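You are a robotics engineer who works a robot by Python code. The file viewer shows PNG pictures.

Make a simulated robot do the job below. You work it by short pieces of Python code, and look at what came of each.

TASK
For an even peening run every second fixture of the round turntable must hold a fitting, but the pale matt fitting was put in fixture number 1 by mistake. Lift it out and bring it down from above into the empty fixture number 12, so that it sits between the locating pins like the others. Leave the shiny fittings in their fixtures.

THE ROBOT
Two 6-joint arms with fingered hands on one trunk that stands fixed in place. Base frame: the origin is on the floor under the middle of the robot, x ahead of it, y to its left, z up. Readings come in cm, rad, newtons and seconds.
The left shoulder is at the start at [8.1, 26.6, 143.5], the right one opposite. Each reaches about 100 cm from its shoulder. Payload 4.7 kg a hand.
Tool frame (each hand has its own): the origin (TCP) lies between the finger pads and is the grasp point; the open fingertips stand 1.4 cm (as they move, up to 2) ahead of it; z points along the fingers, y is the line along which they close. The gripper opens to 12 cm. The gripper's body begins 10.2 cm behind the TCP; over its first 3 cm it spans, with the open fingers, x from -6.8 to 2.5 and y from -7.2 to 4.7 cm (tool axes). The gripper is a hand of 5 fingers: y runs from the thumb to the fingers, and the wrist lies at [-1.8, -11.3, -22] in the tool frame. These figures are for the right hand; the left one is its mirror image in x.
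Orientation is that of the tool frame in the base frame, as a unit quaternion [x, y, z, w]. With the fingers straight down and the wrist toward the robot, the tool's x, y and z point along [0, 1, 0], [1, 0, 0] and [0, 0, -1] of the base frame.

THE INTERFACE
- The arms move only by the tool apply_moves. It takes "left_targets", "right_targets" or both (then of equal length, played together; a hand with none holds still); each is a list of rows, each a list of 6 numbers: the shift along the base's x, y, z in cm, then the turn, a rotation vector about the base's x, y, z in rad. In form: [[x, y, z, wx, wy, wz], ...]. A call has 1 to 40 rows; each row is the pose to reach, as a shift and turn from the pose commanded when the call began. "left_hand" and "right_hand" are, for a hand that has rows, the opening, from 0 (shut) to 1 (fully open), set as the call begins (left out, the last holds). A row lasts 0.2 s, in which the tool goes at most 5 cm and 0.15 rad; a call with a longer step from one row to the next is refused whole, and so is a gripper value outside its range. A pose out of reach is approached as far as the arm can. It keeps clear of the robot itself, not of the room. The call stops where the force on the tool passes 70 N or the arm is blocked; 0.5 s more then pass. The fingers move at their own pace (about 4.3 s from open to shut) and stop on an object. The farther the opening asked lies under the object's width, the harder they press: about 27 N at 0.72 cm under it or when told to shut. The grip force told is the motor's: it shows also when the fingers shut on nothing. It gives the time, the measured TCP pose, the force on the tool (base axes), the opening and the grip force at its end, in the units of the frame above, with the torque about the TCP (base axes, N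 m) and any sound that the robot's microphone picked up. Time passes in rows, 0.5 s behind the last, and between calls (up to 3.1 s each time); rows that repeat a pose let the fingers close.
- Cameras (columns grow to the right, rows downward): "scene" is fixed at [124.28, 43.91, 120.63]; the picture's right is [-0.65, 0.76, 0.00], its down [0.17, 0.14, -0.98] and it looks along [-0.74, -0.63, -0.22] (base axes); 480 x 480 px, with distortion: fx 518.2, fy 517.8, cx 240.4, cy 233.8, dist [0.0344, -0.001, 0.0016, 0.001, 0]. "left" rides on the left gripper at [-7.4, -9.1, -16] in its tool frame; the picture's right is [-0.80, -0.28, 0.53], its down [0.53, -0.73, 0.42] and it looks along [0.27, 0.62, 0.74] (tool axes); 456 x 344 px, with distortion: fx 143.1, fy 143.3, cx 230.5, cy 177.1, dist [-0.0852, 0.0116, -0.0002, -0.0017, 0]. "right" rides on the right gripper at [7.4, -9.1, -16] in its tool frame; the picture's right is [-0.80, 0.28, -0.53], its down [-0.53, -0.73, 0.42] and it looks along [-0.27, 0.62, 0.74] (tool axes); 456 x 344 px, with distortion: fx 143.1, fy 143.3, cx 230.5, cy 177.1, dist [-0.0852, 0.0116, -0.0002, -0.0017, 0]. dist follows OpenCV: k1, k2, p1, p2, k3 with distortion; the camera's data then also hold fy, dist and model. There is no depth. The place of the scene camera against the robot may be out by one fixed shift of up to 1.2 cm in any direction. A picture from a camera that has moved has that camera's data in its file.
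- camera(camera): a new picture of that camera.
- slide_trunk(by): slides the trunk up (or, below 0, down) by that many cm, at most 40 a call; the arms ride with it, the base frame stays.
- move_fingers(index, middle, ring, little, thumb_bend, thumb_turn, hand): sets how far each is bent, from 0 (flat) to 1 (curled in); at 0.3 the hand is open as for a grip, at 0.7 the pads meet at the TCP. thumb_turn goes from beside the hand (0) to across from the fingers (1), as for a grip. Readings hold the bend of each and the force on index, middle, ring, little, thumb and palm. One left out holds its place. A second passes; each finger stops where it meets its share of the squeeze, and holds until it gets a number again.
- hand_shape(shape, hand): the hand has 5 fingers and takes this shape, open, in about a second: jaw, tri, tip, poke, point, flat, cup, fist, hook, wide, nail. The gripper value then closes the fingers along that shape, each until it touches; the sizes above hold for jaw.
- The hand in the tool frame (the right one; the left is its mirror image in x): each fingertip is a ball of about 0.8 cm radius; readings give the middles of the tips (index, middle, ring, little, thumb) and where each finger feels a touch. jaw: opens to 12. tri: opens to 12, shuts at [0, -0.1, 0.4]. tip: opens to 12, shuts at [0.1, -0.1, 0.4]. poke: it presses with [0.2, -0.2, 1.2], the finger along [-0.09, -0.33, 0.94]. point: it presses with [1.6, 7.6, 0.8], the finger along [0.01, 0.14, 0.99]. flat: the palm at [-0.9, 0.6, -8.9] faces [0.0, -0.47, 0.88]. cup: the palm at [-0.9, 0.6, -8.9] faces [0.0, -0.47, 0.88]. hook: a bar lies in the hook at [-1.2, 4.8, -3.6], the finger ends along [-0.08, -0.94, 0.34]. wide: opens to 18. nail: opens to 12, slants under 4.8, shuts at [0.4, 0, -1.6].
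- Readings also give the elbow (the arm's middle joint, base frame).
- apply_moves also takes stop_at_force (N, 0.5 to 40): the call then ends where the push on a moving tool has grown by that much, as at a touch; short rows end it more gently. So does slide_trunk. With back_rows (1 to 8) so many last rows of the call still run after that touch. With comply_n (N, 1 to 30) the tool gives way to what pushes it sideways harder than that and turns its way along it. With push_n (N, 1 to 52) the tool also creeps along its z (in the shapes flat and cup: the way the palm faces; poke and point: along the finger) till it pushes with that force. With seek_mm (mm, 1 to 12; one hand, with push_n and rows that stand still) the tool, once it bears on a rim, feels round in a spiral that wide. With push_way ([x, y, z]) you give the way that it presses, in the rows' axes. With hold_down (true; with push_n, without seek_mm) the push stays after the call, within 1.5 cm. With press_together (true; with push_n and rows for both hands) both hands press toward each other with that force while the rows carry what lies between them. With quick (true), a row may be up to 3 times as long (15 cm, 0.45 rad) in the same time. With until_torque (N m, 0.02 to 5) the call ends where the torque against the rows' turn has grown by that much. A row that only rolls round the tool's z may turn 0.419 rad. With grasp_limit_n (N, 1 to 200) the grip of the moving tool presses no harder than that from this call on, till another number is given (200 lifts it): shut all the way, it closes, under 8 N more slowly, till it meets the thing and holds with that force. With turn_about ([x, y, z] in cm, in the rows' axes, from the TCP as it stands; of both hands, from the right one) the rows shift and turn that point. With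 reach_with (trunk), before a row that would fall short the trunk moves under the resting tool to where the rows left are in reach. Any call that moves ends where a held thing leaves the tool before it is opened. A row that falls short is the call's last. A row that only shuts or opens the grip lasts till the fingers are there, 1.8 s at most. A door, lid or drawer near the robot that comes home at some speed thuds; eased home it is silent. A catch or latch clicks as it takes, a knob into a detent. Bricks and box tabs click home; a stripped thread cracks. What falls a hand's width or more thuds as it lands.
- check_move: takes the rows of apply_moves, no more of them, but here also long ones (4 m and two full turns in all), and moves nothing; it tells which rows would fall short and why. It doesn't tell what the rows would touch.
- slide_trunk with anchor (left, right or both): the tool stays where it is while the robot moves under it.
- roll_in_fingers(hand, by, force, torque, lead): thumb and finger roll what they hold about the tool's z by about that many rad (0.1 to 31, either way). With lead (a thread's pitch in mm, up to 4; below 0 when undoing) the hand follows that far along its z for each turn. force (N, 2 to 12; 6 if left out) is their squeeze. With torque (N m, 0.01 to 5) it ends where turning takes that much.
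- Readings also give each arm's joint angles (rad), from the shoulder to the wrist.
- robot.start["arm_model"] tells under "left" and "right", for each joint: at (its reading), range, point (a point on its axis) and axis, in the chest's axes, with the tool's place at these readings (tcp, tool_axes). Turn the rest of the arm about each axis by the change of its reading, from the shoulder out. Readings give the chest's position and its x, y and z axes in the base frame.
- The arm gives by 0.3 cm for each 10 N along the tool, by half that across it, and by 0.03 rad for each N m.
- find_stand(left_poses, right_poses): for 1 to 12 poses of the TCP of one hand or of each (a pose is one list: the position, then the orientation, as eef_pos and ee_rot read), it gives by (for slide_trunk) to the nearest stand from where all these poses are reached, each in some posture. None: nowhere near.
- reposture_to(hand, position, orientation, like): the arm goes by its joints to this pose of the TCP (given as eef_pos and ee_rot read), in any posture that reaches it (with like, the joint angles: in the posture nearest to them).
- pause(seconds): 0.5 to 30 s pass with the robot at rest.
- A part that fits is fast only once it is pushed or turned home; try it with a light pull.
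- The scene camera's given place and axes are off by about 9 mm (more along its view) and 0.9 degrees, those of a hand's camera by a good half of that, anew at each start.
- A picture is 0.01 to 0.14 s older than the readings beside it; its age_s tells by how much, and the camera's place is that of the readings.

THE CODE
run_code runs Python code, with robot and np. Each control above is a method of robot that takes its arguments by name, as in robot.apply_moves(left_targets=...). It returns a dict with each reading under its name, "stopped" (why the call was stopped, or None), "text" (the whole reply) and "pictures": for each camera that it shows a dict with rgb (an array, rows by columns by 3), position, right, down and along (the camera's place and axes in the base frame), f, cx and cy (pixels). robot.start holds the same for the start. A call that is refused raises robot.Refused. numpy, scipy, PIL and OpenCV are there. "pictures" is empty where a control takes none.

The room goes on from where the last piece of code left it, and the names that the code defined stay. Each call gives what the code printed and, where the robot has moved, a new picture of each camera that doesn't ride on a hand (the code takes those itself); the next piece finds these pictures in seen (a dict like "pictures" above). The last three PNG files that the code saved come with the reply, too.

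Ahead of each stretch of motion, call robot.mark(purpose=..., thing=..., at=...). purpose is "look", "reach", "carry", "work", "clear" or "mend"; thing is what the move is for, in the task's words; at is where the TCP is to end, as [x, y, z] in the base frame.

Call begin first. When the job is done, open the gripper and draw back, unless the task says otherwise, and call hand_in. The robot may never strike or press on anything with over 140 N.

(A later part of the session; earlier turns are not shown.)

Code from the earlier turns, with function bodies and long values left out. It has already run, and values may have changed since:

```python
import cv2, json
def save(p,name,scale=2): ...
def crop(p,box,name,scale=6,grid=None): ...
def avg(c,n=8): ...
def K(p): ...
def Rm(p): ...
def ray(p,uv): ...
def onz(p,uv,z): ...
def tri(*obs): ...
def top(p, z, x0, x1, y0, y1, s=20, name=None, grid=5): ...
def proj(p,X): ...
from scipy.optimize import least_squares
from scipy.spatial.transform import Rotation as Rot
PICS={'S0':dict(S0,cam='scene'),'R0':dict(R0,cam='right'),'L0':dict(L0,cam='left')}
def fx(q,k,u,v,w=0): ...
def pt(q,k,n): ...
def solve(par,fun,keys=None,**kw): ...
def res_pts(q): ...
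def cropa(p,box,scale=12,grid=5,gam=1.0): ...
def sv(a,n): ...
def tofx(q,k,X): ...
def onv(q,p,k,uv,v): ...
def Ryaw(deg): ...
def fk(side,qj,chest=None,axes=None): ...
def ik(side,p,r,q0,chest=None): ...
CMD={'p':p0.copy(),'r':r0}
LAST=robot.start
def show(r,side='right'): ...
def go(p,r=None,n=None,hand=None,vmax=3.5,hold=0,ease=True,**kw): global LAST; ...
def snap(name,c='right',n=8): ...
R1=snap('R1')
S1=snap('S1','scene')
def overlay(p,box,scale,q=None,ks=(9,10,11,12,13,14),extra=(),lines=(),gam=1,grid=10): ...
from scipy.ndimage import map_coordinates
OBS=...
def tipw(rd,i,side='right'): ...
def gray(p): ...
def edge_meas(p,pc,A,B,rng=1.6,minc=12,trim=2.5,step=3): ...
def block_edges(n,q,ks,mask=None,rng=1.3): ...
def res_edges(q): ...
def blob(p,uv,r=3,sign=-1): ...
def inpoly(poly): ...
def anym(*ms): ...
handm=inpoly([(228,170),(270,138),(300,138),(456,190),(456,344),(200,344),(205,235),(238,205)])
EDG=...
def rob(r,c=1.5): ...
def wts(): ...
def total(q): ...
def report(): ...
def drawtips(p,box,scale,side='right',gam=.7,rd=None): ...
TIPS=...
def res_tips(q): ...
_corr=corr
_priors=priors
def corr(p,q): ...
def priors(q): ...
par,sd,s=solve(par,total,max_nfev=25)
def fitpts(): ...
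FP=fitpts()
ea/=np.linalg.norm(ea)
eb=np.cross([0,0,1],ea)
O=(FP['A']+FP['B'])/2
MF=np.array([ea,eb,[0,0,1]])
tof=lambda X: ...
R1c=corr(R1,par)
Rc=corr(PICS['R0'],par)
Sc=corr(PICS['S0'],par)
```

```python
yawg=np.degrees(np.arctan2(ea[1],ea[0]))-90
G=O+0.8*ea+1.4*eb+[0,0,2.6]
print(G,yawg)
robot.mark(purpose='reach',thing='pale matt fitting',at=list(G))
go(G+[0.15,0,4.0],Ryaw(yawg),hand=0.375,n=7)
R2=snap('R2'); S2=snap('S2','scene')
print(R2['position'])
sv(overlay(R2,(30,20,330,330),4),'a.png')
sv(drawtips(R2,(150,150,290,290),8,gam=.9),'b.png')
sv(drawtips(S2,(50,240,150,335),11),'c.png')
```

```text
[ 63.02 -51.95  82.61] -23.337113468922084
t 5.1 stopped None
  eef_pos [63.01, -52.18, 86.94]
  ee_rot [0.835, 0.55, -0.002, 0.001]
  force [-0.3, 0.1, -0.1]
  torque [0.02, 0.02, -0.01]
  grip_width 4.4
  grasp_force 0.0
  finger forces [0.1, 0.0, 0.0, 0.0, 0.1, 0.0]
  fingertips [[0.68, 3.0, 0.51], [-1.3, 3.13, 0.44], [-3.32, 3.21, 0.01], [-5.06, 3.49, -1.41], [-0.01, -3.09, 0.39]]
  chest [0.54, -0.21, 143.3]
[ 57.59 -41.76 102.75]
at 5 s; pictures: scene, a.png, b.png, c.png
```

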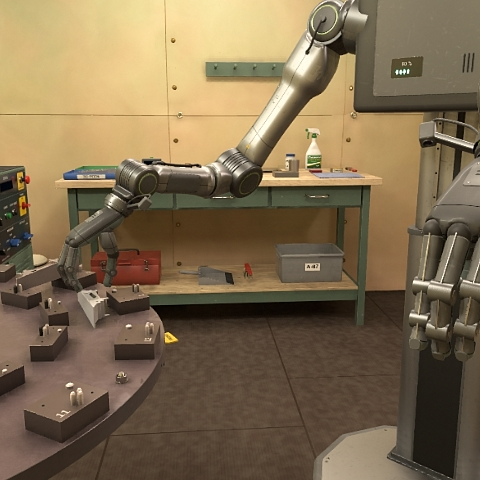

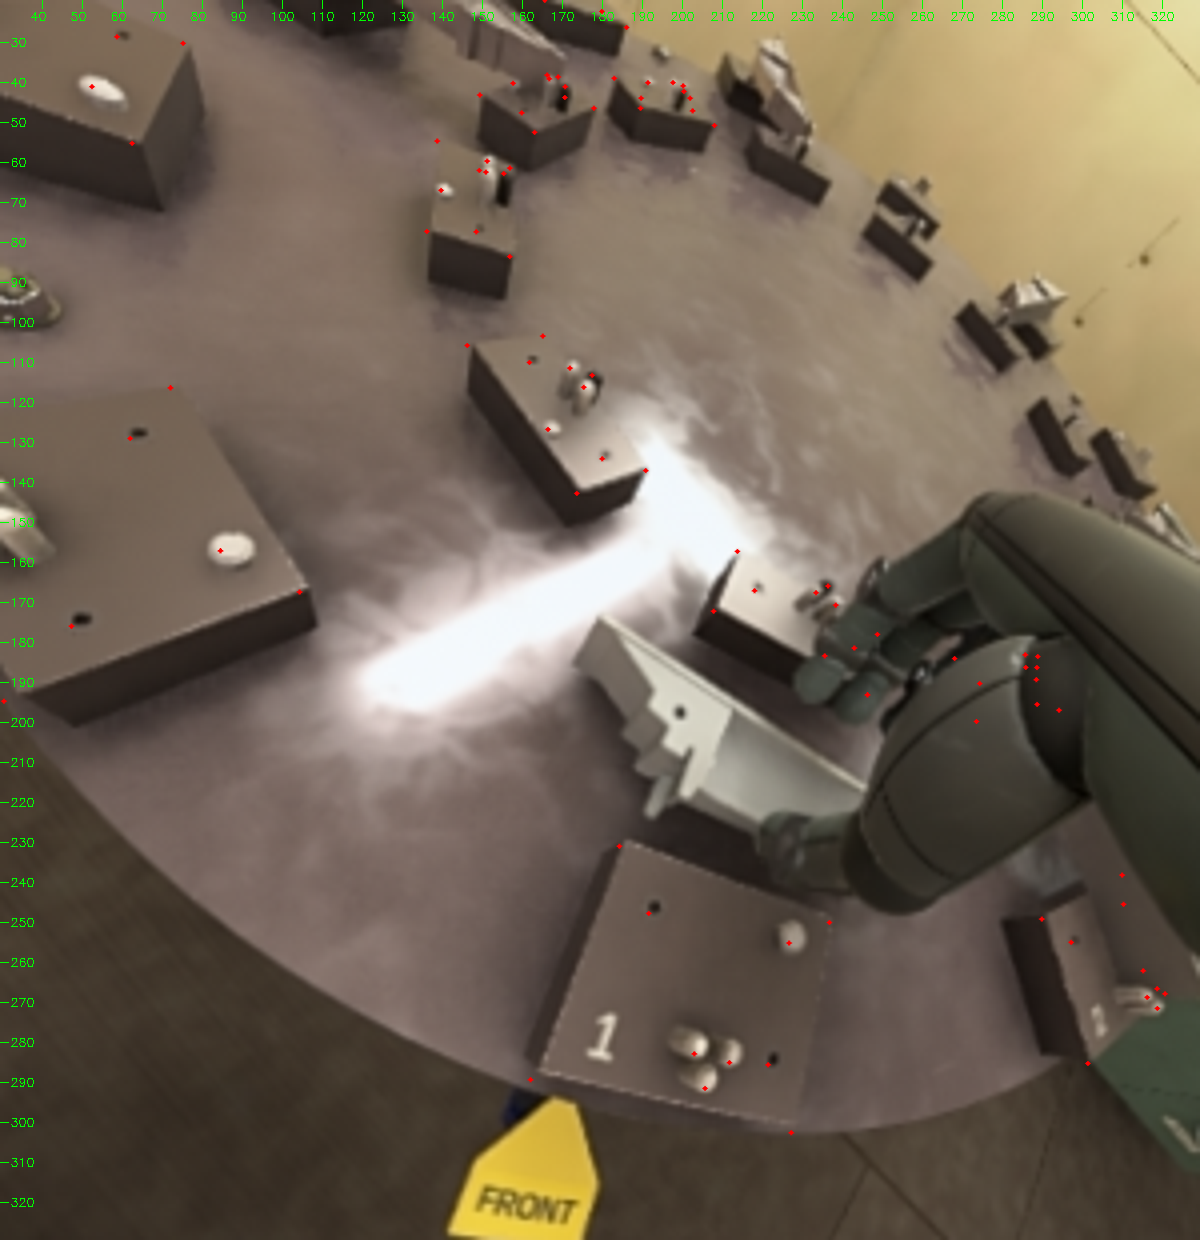

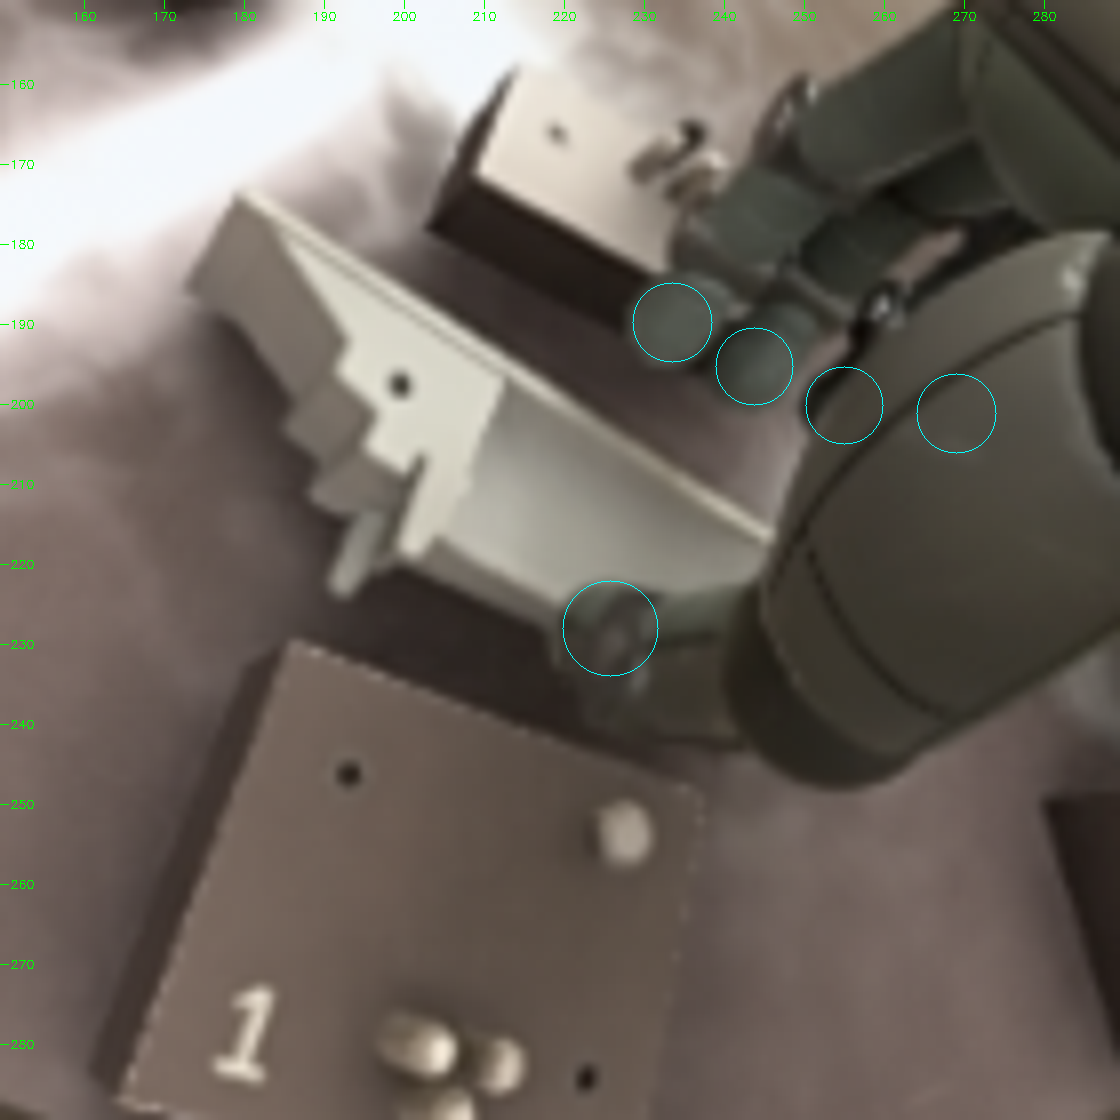

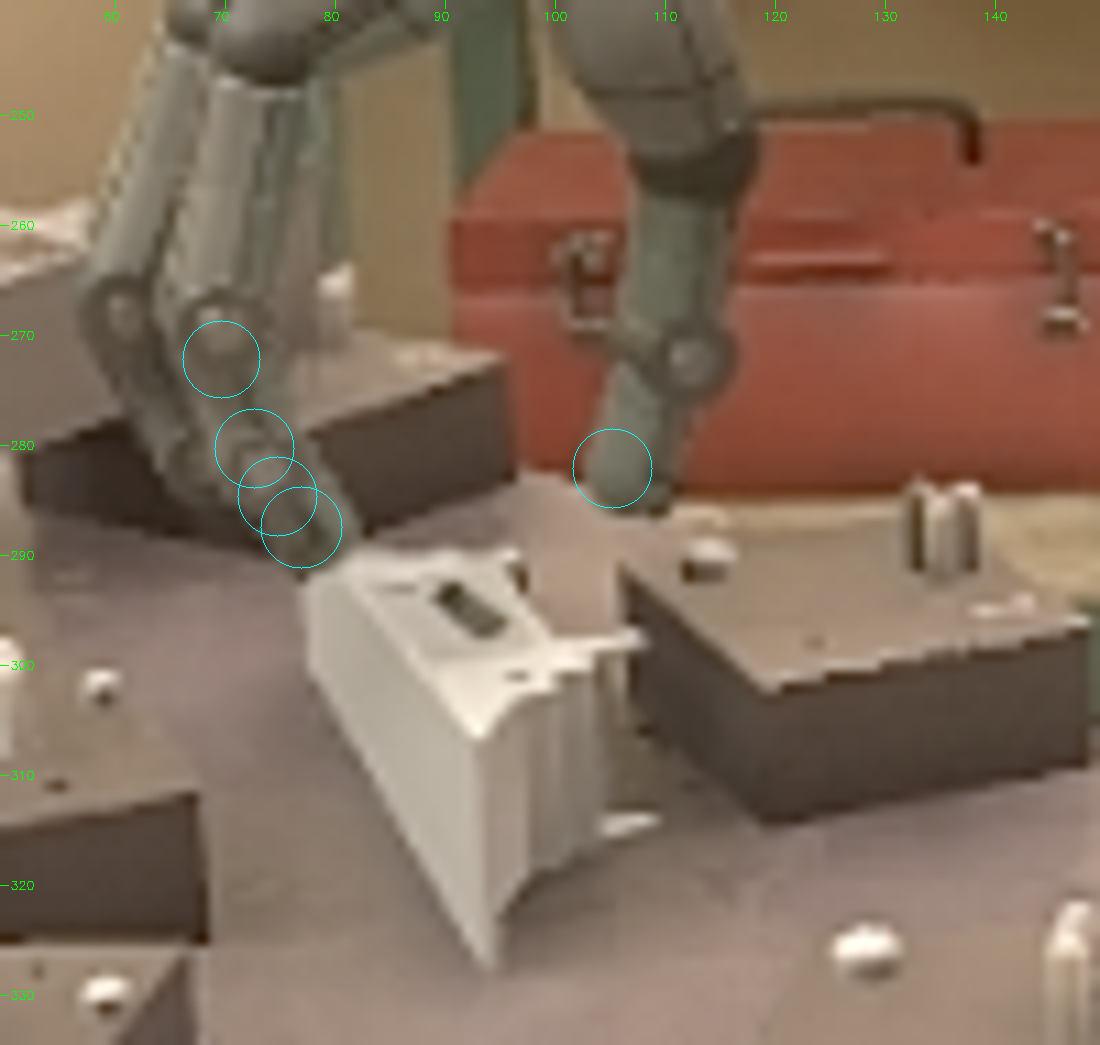

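```python
def addobs(L):
    for o in L:
        if o[2][0]=='h':
            b=blob(PICS[o[0]],o[3:5],3)
            if np.linalg.norm(b-o[3:5])<0.8: o=o[:3]+tuple(b)
        OBS.append(o)
addobs([('R2',12,'hA',64.3,127.8),('R2',12,'hB',50,174.3),('R2',12,'bO',87.3,156.5),('R2',12,'hC',162.5,109.3),('R2',12,'hD',181,133.3),('R2',12,'pD',172.8,111.3),('R2',12,'pE',176.3,116.3),
('R2',11,'hA',60.3,28.3),('R2',11,'bO',54.8,42),('R2',11,'hD',149.5,76.5),('R2',11,'bI',140.5,66.8),('R2',13,'hA',193.1,246.3),('R2',13,'hB',222.8,284.3),('R2',13,'bO',227.6,253.6),('R2',13,'hC',219.1,166.1),('R2',14,'hA',298,254.5)])
for i in range(6): par[f'R2_{i}']=0.
def priors(q):
    r=[]
    for c,s in [('scene',1),('right',.55),('left',.55)]:
        r+= [q[f'{c}{i}']/((0.8 if c=='scene' else 0.55)*s*(1.5 if i==2 else 1)) for i in range(3)]+[q[f'{c}{i}']/(0.01*s) for i in range(3,6)]
        r+=[q[c+'f']/.003,q[c+'cx']/.5,q[c+'cy']/.5,q[c+'k']/.002]
    for n in PICS:
        if n+'_0' in q: r+=[q[f'{n}_{i}']/0.12 for i in range(3)]+[q[f'{n}_{i}']/0.003 for i in range(3,6)]
    return r
def truew(q,n,X):
    # where a point that rides on the hand truly is, given picture n's pose error
    a=corr(dict(PICS[n],name=None),q); b=corr(PICS[n],q)
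    return b['position']+Rm(b).T@Rm(a)@(X-a['position'])
TIPS+=[('R2',0,233.9,190.2,'right',.7),('R2',1,243.2,195.7,'right',.7),('S2',4,106.2,282.6,'right',.5),('S2',0,78,287.6,'right',.7)]
def res_tips(q):
    out=[]
    for n,i,u,v,sd_,w in TIPS:
        X=tipw(PICS[n]['last'],i,sd_)
        if n[0]=='S' and sd_=='right': X=truew(q,'R'+n[1:],X)
        out.append((proj(corr(dict(PICS[n],name=None),q),X)[0]-(u,v))*0.6/w)
    return np.concatenate(out)
par,sd,s=solve(par,total,max_nfev=15)
EDG['R2']=block_edges('R2',par,range(5,15),anym(inpoly([(226,160),(270,138),(300,138),(456,190),(456,344),(330,260),(300,222),(255,250),(215,245),(215,220)]),inpoly([(178,170),(250,215),(230,235),(188,226),(170,186)])))
par,sd,s=solve(par,total,max_nfev=25); report()
print({c+k:round(par[c+k],4) for c in ['scene','right','left'] for k in ['f','cx','cy','k']})
R1c=corr(R1,par);R2c=corr(R2,par);Rc=corr(PICS['R0'],par);Sc=corr(PICS['S0'],par);Lc=corr(PICS['L0'],par)
FP=fitpts(); print(FP); print({k:proj(R2c,v)[0] for k,v in FP.items()})
ea=FP['A']-FP['B'];ea[2]=0;print('len',np.linalg.norm(ea));ea/=np.linalg.norm(ea);eb=np.cross([0,0,1],ea);O=(FP['A']+FP['B'])/2;O[2]=par['zt']-par['h']
MF=np.array([ea,eb,[0,0,1]])
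print(O,np.degrees(np.arctan2(ea[1],ea[0])),{k:tof(v) for k,v in FP.items()})
print({n:tof(pt(par,13,n)) for n in ['o00t','o01t','i10t','i11t','bO','bI']})
print('tips',[tof(truew(par,'R2',tipw(LAST,i))) for i in range(5)])
for h in (2.6,3,3.4):
    print(h,[tof(onz(R1c,uv,O[2]+h))[:2] for uv in [(195,186.5),(201,191.3),(207,195.2)]],[tof(onz(R2c,uv,O[2]+h))[:2] for uv in [(204.5,216.7),(211,220.8),(218,225)]])
for h in (.4,.8,1.2):
    print(h,[tof(onz(R1c,uv,O[2]+h))[:2] for uv in [(192,189.7),(203,196.5),(214,203.8)]],[tof(onz(R2c,uv,O[2]+h))[:2] for uv in [(202,220),(217,227.6)]])
```

```text
{'cx': (98.854, 0.114), 'cy': (-63.539, 0.135), 'zt': (83.064, 0.072), 'th': (2.308, 0.002), 'h': (2.994, 0.008), 'ou0': (41.994, 0.083), 'ou1': (48.861, 0.095), 'ov0': (-4.457, 0.047), 'ov1': (4.42, 0.047), 'iu0': (27.489, 0.056), 'iu1': (31.353, 0.063), 'iv0': (-4.375, 0.034), 'iv1': (4.364, 0.032)} 132.24494052952346
pA [47.19 -0.61  1.89]; pB [47.2   0.57  1.89]; pC [47.97  0.02  1.86]; pD [28.94 -0.57  1.84]; pE [28.99  0.6   1.84]; pF [28.09 -0.03  1.81]; bO [43.24  2.51  0.51]; bI [30.92  1.29  0.52]; hA [43.72 -2.72  0.  ]; hB [47.11  2.97  0.  ]; hC [29.12 -2.91  0.  ]; hD [29.14  3.08  0.  ]; 
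scene [-1.1  -0.67  1.23] [8.43 0.   0.5 ]
right [-0.29 -0.21 -1.16] [ 7.3  -4.51 -0.47]
left [ 0.1  -0.13 -0.31] [ 2.64  4.77 -5.75]
R0_ [ 0.06 -0.04  0.06] [ 1.28  0.75 -0.03]
R1_ [-0.02  0.01 -0.03] [ 1.25 -0.67 -0.01]
R2_ [-0.09  0.06 -0.06] [-0.38 -0.89  0.47]
0.3273944607021299 0.2025601711849708 1199 [ 0.35  0.09  0.29  0.21  0.11  0.32 -0.88  0.61 -0.74  0.23  0.75 -0.15
  0.94  0.27 -0.1  -0.03 -0.13 -0.11  0.28 -0.39  0.02  0.14 -0.16 -0.09
  0.27 -0.12  1.4  -2.   -0.22 -0.28  0.54 -0.3  -0.04 -0.18 -0.08  0.21]
{'scenef': np.float64(0.0003), 'scenecx': np.float64(-0.1165), 'scenecy': np.float64(-0.009), 'scenek': np.float64(-0.0003), 'rightf': np.float64(-0.0034), 'rightcx': np.float64(-0.4859), 'rightcy': np.float64(-0.2736), 'rightk': np.float64(-0.0002), 'leftf': np.float64(0.0007), 'leftcx': np.float64(-0.1036), 'leftcy': np.float64(-0.1682), 'leftk': np.float64(-0.0002)}
{'A': array([ 67.79, -44.58,  84.64]), 'Ab': array([ 67.85, -44.53,  80.03]), 'B': array([ 60.36, -61.87,  83.26]), 'hole': array([ 64.73, -47.88,  84.19]), 'lug': array([ 61.68, -48.16,  84.1 ]), 'lug2': array([ 59.07, -56.2 ,  83.43])}
{'A': array([180.35, 173.48]), 'Ab': array([173.08, 185.13]), 'B': array([267.2 , 230.61]), 'hole': array([199.55, 197.46]), 'lug': array([200.36, 218.28]), 'lug2': array([244.69, 238.15])}
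len 18.817113022758527
[ 64.08 -53.22  80.07] 66.74198618435614 {'A': array([ 9.41, -0.  ,  4.57]), 'Ab': array([ 9.48, -0.03, -0.04]), 'B': array([-9.41, -0.  ,  3.19]), 'hole': array([5.17, 1.51, 4.12]), 'lug': array([3.71, 4.2 , 4.03]), 'lug2': array([-4.71,  3.42,  3.36])}
{'o00t': array([4.67, 6.2 , 2.99]), 'o01t': array([-4.17,  5.35,  2.99]), 'i10t': array([ 5.6 , -4.4 ,  2.99]), 'i11t': array([-3.09, -5.23,  2.99]), 'bO': array([-2.39,  6.78,  3.51]), 'bI': array([ 0.01, -5.37,  3.51])}
tips [array([ 1.28, -1.49,  6.31]), array([-0.69, -1.62,  6.39]), array([-2.71, -1.7 ,  6.83]), array([-4.45, -1.98,  8.25]), array([0.6 , 4.6 , 6.44])]
2.6 [array([2.84, 3.15]), array([1.13, 3.25]), array([-0.49,  3.17])] [array([2.85, 3.15]), array([1.61, 3.23]), array([0.25, 3.29])]
3 [array([2.87, 3.38]), array([1.18, 3.48]), array([-0.42,  3.4 ])] [array([2.96, 3.31]), array([1.74, 3.38]), array([0.41, 3.44])]
3.4 [array([2.89, 3.61]), array([1.23, 3.71]), array([-0.35,  3.63])] [array([3.07, 3.46]), array([1.88, 3.54]), array([0.58, 3.59])]
0.4 [array([2.86, 3.05]), array([-0.21,  2.83]), array([-3.47,  2.74])] [array([2.4 , 3.01]), array([-0.63,  2.95])]
0.8 [array([2.88, 3.26]), array([-0.15,  3.05]), array([-3.36,  2.95])] [array([2.51, 3.15]), array([-0.47,  3.09])]
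1.2 [array([2.9 , 3.48]), array([-0.09,  3.27]), array([-3.26,  3.17])] [array([2.62, 3.3 ]), array([-0.3 ,  3.23])]
at 5 s; pictures: none, as the robot has not moved
```

```python
tgt=CMD['p']+0.1*ea-0.25*eb+[0,0,-4.44]
robot.mark(purpose='reach',thing='pale matt fitting',at=list(tgt))
r=go(tgt,n=6,stop_at_force=7)
print('tips',[tof(tipw(LAST,i)) for i in range(5)])
R3=snap('R3'); S3=snap('S3','scene')
sv(drawtips(R3,(150,160,290,300),8,gam=.9),'b.png')
sv(drawtips(S3,(50,240,150,335),11),'c.png')
```

```text
t 7.5 stopped None
  eef_pos [63.36, -51.95, 82.5]
  ee_rot [0.835, 0.55, -0.002, 0.001]
  force [1.8, -0.7, 1.4]
  torque [0.0, 0.03, -0.03]
  grip_width 4.36
  grasp_force 0.1
  finger forces [0.1, 0.0, 0.1, 0.0, 1.6, 0.1]
  fingertips [[0.68, 3.0, 0.51], [-1.3, 3.13, 0.44], [-3.32, 3.21, 0.01], [-5.06, 3.49, -1.41], [-0.03, -3.1, 0.39]]
  chest [0.55, -0.19, 143.3]
tips [array([ 1.57, -1.84,  1.92]), array([-0.41, -1.97,  1.99]), array([-2.43, -2.05,  2.43]), array([-4.17, -2.33,  3.86]), array([0.86, 4.26, 2.04])]
at 7 s; pictures: scene, b.png, c.png
```

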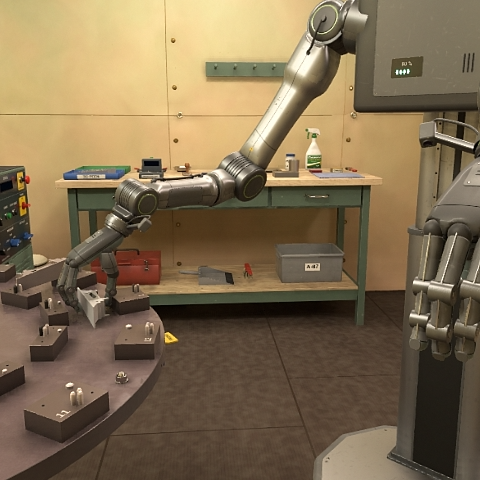

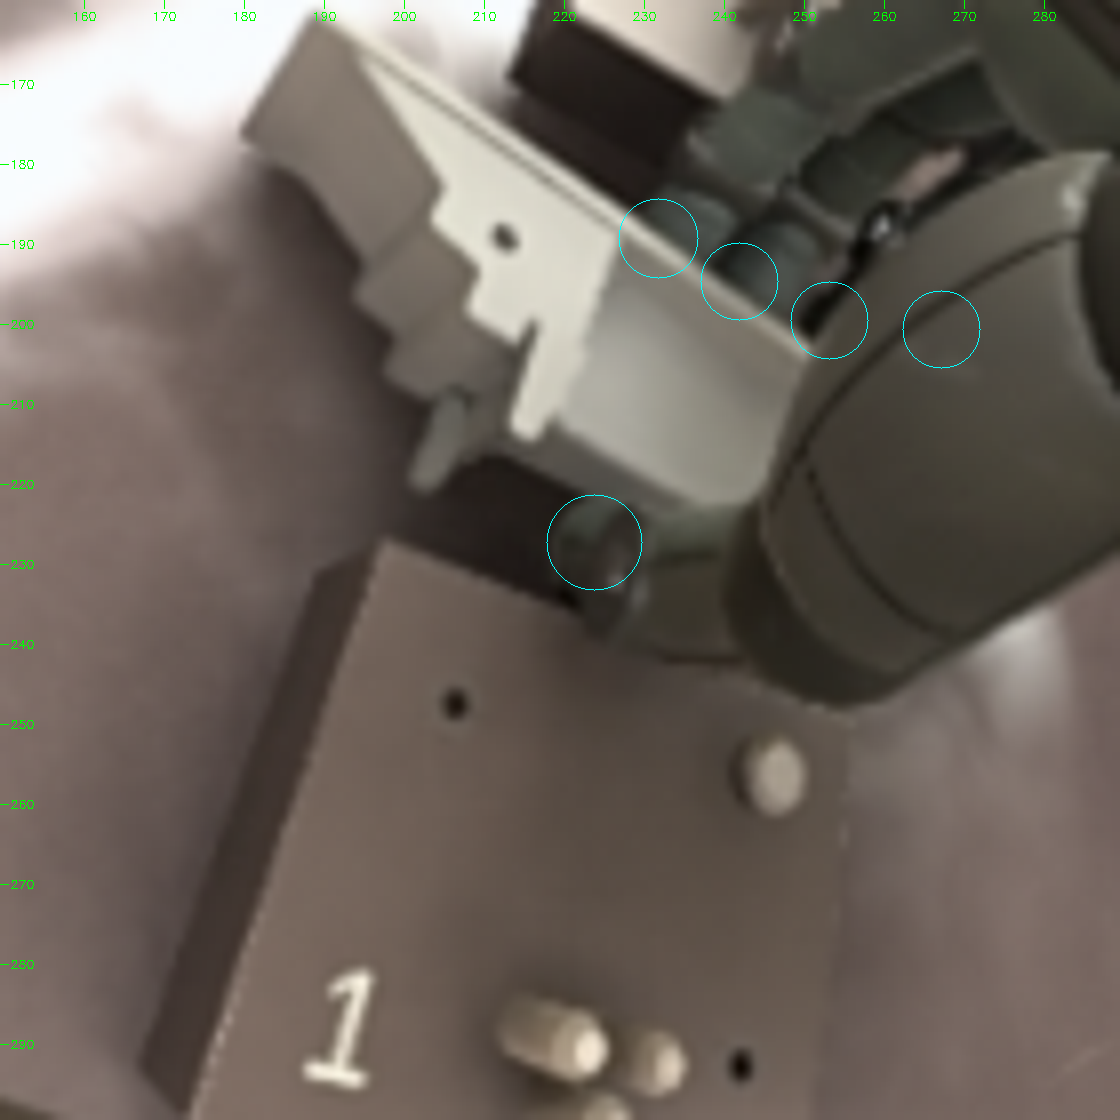

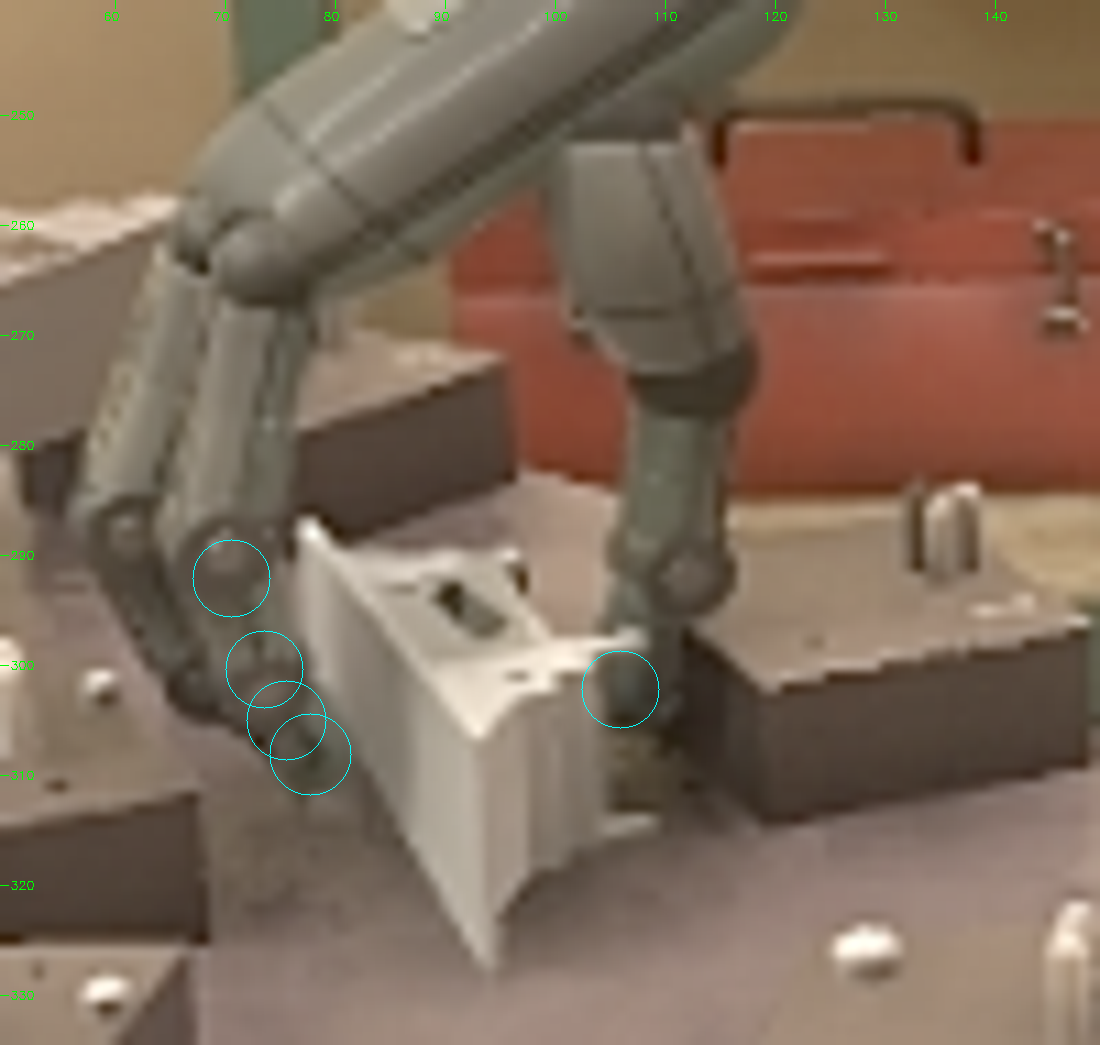

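```python
tgt=CMD['p']+0.25*eb
robot.mark(purpose='reach',thing='pale matt fitting',at=list(tgt))
r=go(tgt,n=4,hand=0.22,hold=1)
R4=snap('R4'); S4=snap('S4','scene')
sv(drawtips(R4,(150,140,290,280),8,gam=.9),'b.png')
sv(drawtips(S4,(50,240,150,335),11),'c.png')
print(r['text'])
```

```text
t 9.7 stopped None
  eef_pos [63.01, -51.92, 82.45]
  ee_rot [0.835, 0.55, -0.001, 0.001]
  force [0.9, -0.3, 0.5]
  torque [0.01, -0.01, 0.0]
  grip_width 3.09
  grasp_force 17.1
  finger forces [8.2, 3.6, 2.6, 0.0, 13.4, 0.0]
  fingertips [[0.8, 2.32, 0.51], [-1.32, 2.32, 0.44], [-3.31, 2.2, 0.05], [-4.99, 2.22, -1.5], [0.04, -2.38, 0.23]]
  chest [0.55, -0.22, 143.3]
time_s: 9.7
left_eef_pos: [72.86, 26.43, 101.66]
left_ee_rot: [0.707, 0.708, 0.0, -0.001]
left_force: [0.1, -0.1, -0.3]
left_torque: [0.01, 0.0, -0.02]
left_grip_width: 11.95
left_grasp_force: 0.0
left_shape: jaw
left_bend: [0.3, 0.3, 0.3, 0.3, 0.3, 0.97]
left_finger forces: [0.0, 0.0, 0.0, 0.0, 0.0, 0.0]
left_fingertips: [[-0.67, 6.8, 0.38], [1.25, 6.73, 0.51], [3.35, 6.84, -0.04], [5.09, 6.7, -2.18], [0.0, -6.9, 0.3]]
left_joint angles: [0.532, 0.208, 0.0, 1.646, 0.145, -1.511, 0.162]
left_elbow: [32.37, 33.0, 108.65]
right_eef_pos: [63.01, -51.92, 82.45]
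right_ee_rot: [0.835, 0.55, -0.001, 0.001]
right_force: [0.9, -0.3, 0.5]
right_torque: [0.01, -0.01, 0.0]
right_grip_width: 3.09
right_grasp_force: 17.1
right_shape: jaw
right_bend: [0.6, 0.61, 0.61, 0.63, 0.59, 1.0]
right_finger forces: [8.2, 3.6, 2.6, 0.0, 13.4, 0.0]
right_fingertips: [[0.8, 2.32, 0.51], [-1.32, 2.32, 0.44], [-3.31, 2.2, 0.05], [-4.99, 2.22, -1.5], [0.04, -2.38, 0.23]]
right_touch: [[0.67, 1.86, 0.54], [-1.28, 1.82, 0.36], [-3.22, 1.59, 0.02], -, [0.1, -1.84, 0.3]]
right_joint angles: [0.199, 0.49, 0.0, 1.379, 0.22, -0.99, 0.449]
right_elbow: [18.93, -46.44, 107.13]
right joints allow a turn about the tool's z of: [2.094, -1.571]
trunk travel left (down, up): [-90.9, 3.1]
chest position: [0.55, -0.22, 143.3]
chest axes: [[1.0, 0.0, -0.0041], [0.0, 1.0, 0.0009], [0.0041, -0.0009, 1.0]]
at 10 s; pictures: scene, b.png, c.png
```

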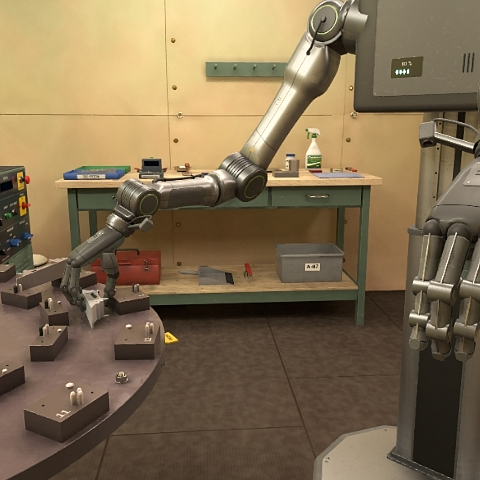

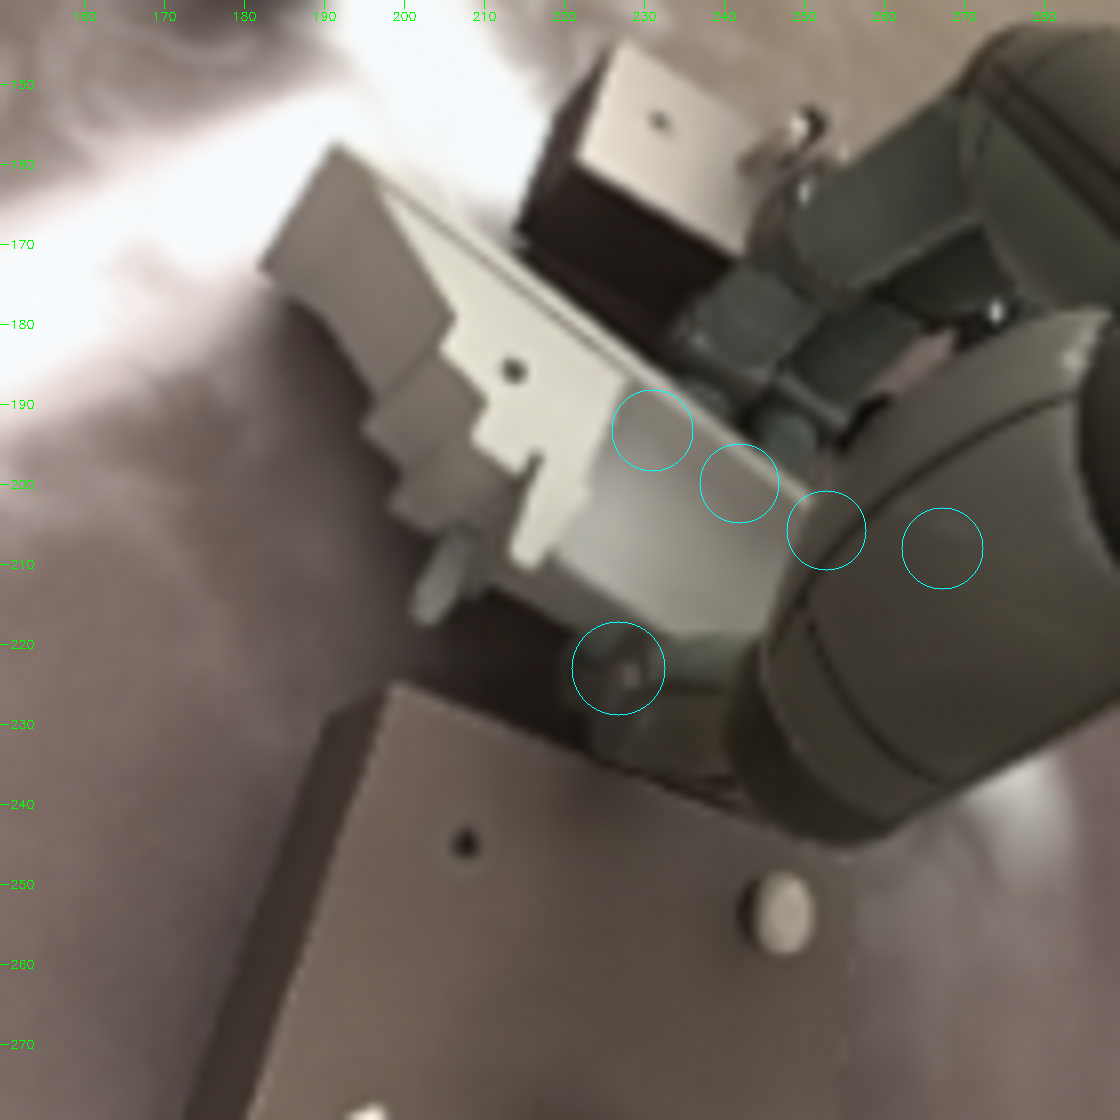

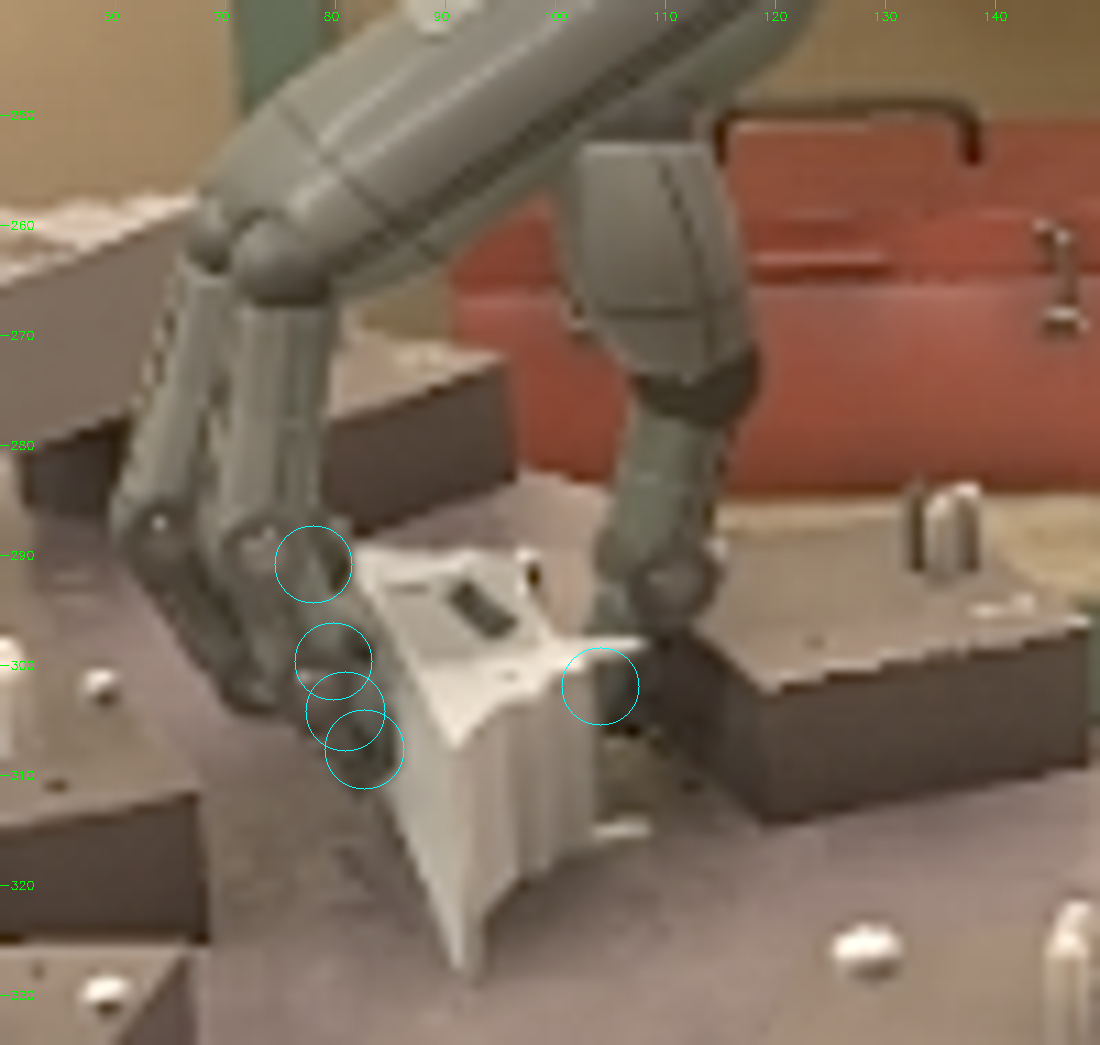

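```python
def autoholes(n,ks,mask,names=('hA','hB','hC','hD'),tol=2.5):
    p=PICS[n]; pc=corr(p,par); L=[]
    for k in ks:
        for h in names:
            X=pt(par,k,h); d=X-pc['position']
            if d@pc['along']/np.linalg.norm(d)<0.45: continue
            uv=proj(pc,X)[0]
            if not(6<uv[0]<450 and 6<uv[1]<338) or mask(uv): continue
            g=cv2.GaussianBlur(gray(p),(0,0),.8)-cv2.GaussianBlur(gray(p),(0,0),2); x0,y0=np.round(uv).astype(int); w=g[y0-2:y0+3,x0-2:x0+3]; j,i=np.unravel_index(w.argmin(),w.shape)
            if w.min()>-5: continue
            c=np.array([x0-2+i,y0-2+j]); b=blob(p,c,3)
            if np.linalg.norm(b-c)<1 and np.linalg.norm(b-uv)<tol: L.append((n,k,h)+tuple(b))
    return L
heldm=anym(inpoly([(228,170),(246,148),(270,138),(300,138),(456,190),(456,344),(345,344),(335,260),(300,225),(255,252),(215,245),(215,220)]),inpoly([(189,153),(255,198),(230,235),(197,224),(176,176)]))
for n in ['R3','R4']:
    for i in range(6): par[f'{n}_{i}']=0.
    L=autoholes(n,[11,12,13],heldm); print(L); OBS+=L
par,sd,s=solve(par,total,keys=[f'{n}_{i}' for n in ['R3','R4'] for i in range(6)],max_nfev=15)
for n in ['R3','R4']: EDG[n]=block_edges(n,par,range(5,14),heldm)
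par,sd,s=solve(par,total,max_nfev=20); report()
sv(overlay(R4,(0,0,456,344),3),'a.png')
sv(cropa(R3,(172,152,256,228),14,5),'b.png')
sv(cropa(R2,(166,165,250,235),14,5),'c.png')
```

```text
[('R3', 11, 'hD', np.float64(152.65907531402502), np.float64(56.820874301226624)), ('R3', 12, 'hA', np.float64(49.28337656954218), np.float64(102.24949298362284)), ('R3', 12, 'hC', np.float64(167.96099489033986), np.float64(91.3431635565664)), ('R3', 12, 'hD', np.float64(188.53945589149154), np.float64(117.72644502195035)), ('R3', 13, 'hA', np.float64(206.47906363204874), np.float64(247.5482133719831)), ('R3', 13, 'hB', np.float64(242.15465701705563), np.float64(292.83695209414594)), ('R3', 13, 'hC', np.float64(231.23353164757108), np.float64(155.83093609668765))]
[('R4', 11, 'hD', np.float64(154.00427296623175), np.float64(56.695394841178896)), ('R4', 12, 'hA', np.float64(52.368720999577846), np.float64(101.14016461722947)), ('R4', 12, 'hC', np.float64(169.0262901589198), np.float64(90.51411419602839)), ('R4', 12, 'hD', np.float64(189.58546878924443), np.float64(116.88738476915891)), ('R4', 13, 'hA', np.float64(207.77287542646272), np.float64(245.03229719727057)), ('R4', 13, 'hB', np.float64(243.17610397504242), np.float64(290.1271678249653)), ('R4', 13, 'hC', np.float64(231.98826945530516), np.float64(154.76904359918012))]
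{'cx': (98.873, 0.097), 'cy': (-63.62, 0.119), 'zt': (83.086, 0.064), 'th': (2.308, 0.002), 'h': (2.998, 0.007), 'ou0': (42.027, 0.076), 'ou1': (48.89, 0.088), 'ov0': (-4.47, 0.031), 'ov1': (4.422, 0.03), 'iu0': (27.51, 0.051), 'iu1': (31.375, 0.058), 'iv0': (-4.372, 0.022), 'iv1': (4.359, 0.022)} 132.23071169520614
pA [47.22 -0.62  1.89]; pB [47.23  0.56  1.89]; pC [48.    0.01  1.86]; pD [28.96 -0.58  1.85]; pE [29.01  0.6   1.84]; pF [28.11 -0.04  1.81]; bO [43.28  2.51  0.51]; bI [30.95  1.28  0.52]; hA [43.75 -2.74  0.  ]; hB [47.15  2.98  0.  ]; hC [29.14 -2.93  0.  ]; hD [29.15  3.06  0.  ]; 
scene [-1.15 -0.71  1.15] [8.3  0.24 0.75]
right [-0.32 -0.19 -1.22] [ 9.24 -3.08 -0.26]
left [ 0.08 -0.17 -0.33] [ 2.63  4.83 -5.69]
R0_ [ 0.1  -0.03  0.04] [0.91 0.54 0.03]
R1_ [ 0.06  0.   -0.02] [ 0.8  -1.24  0.15]
R2_ [-0.01  0.04 -0.05] [-1.02 -1.26  0.54]
R3_ [-0.14  0.   -0.02] [1.42 0.09 0.07]
R4_ [-0.09  0.03  0.01] [ 0.37  1.06 -0.11]
0.3208994683429041 0.21001497663845753 2112 [ 0.38  0.09  0.3   0.21  0.12  0.31 -0.84  0.6  -0.71  0.22  0.71 -0.18
  0.93  0.27 -0.05 -0.   -0.04 -0.04  0.37 -0.32  0.09  0.2  -0.1  -0.03
  0.32 -0.07  1.5  -2.07 -0.17 -0.3   0.58 -0.32 -0.11 -0.23 -0.11  0.19]
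at 10 s; pictures: a.png, b.png, c.png
```

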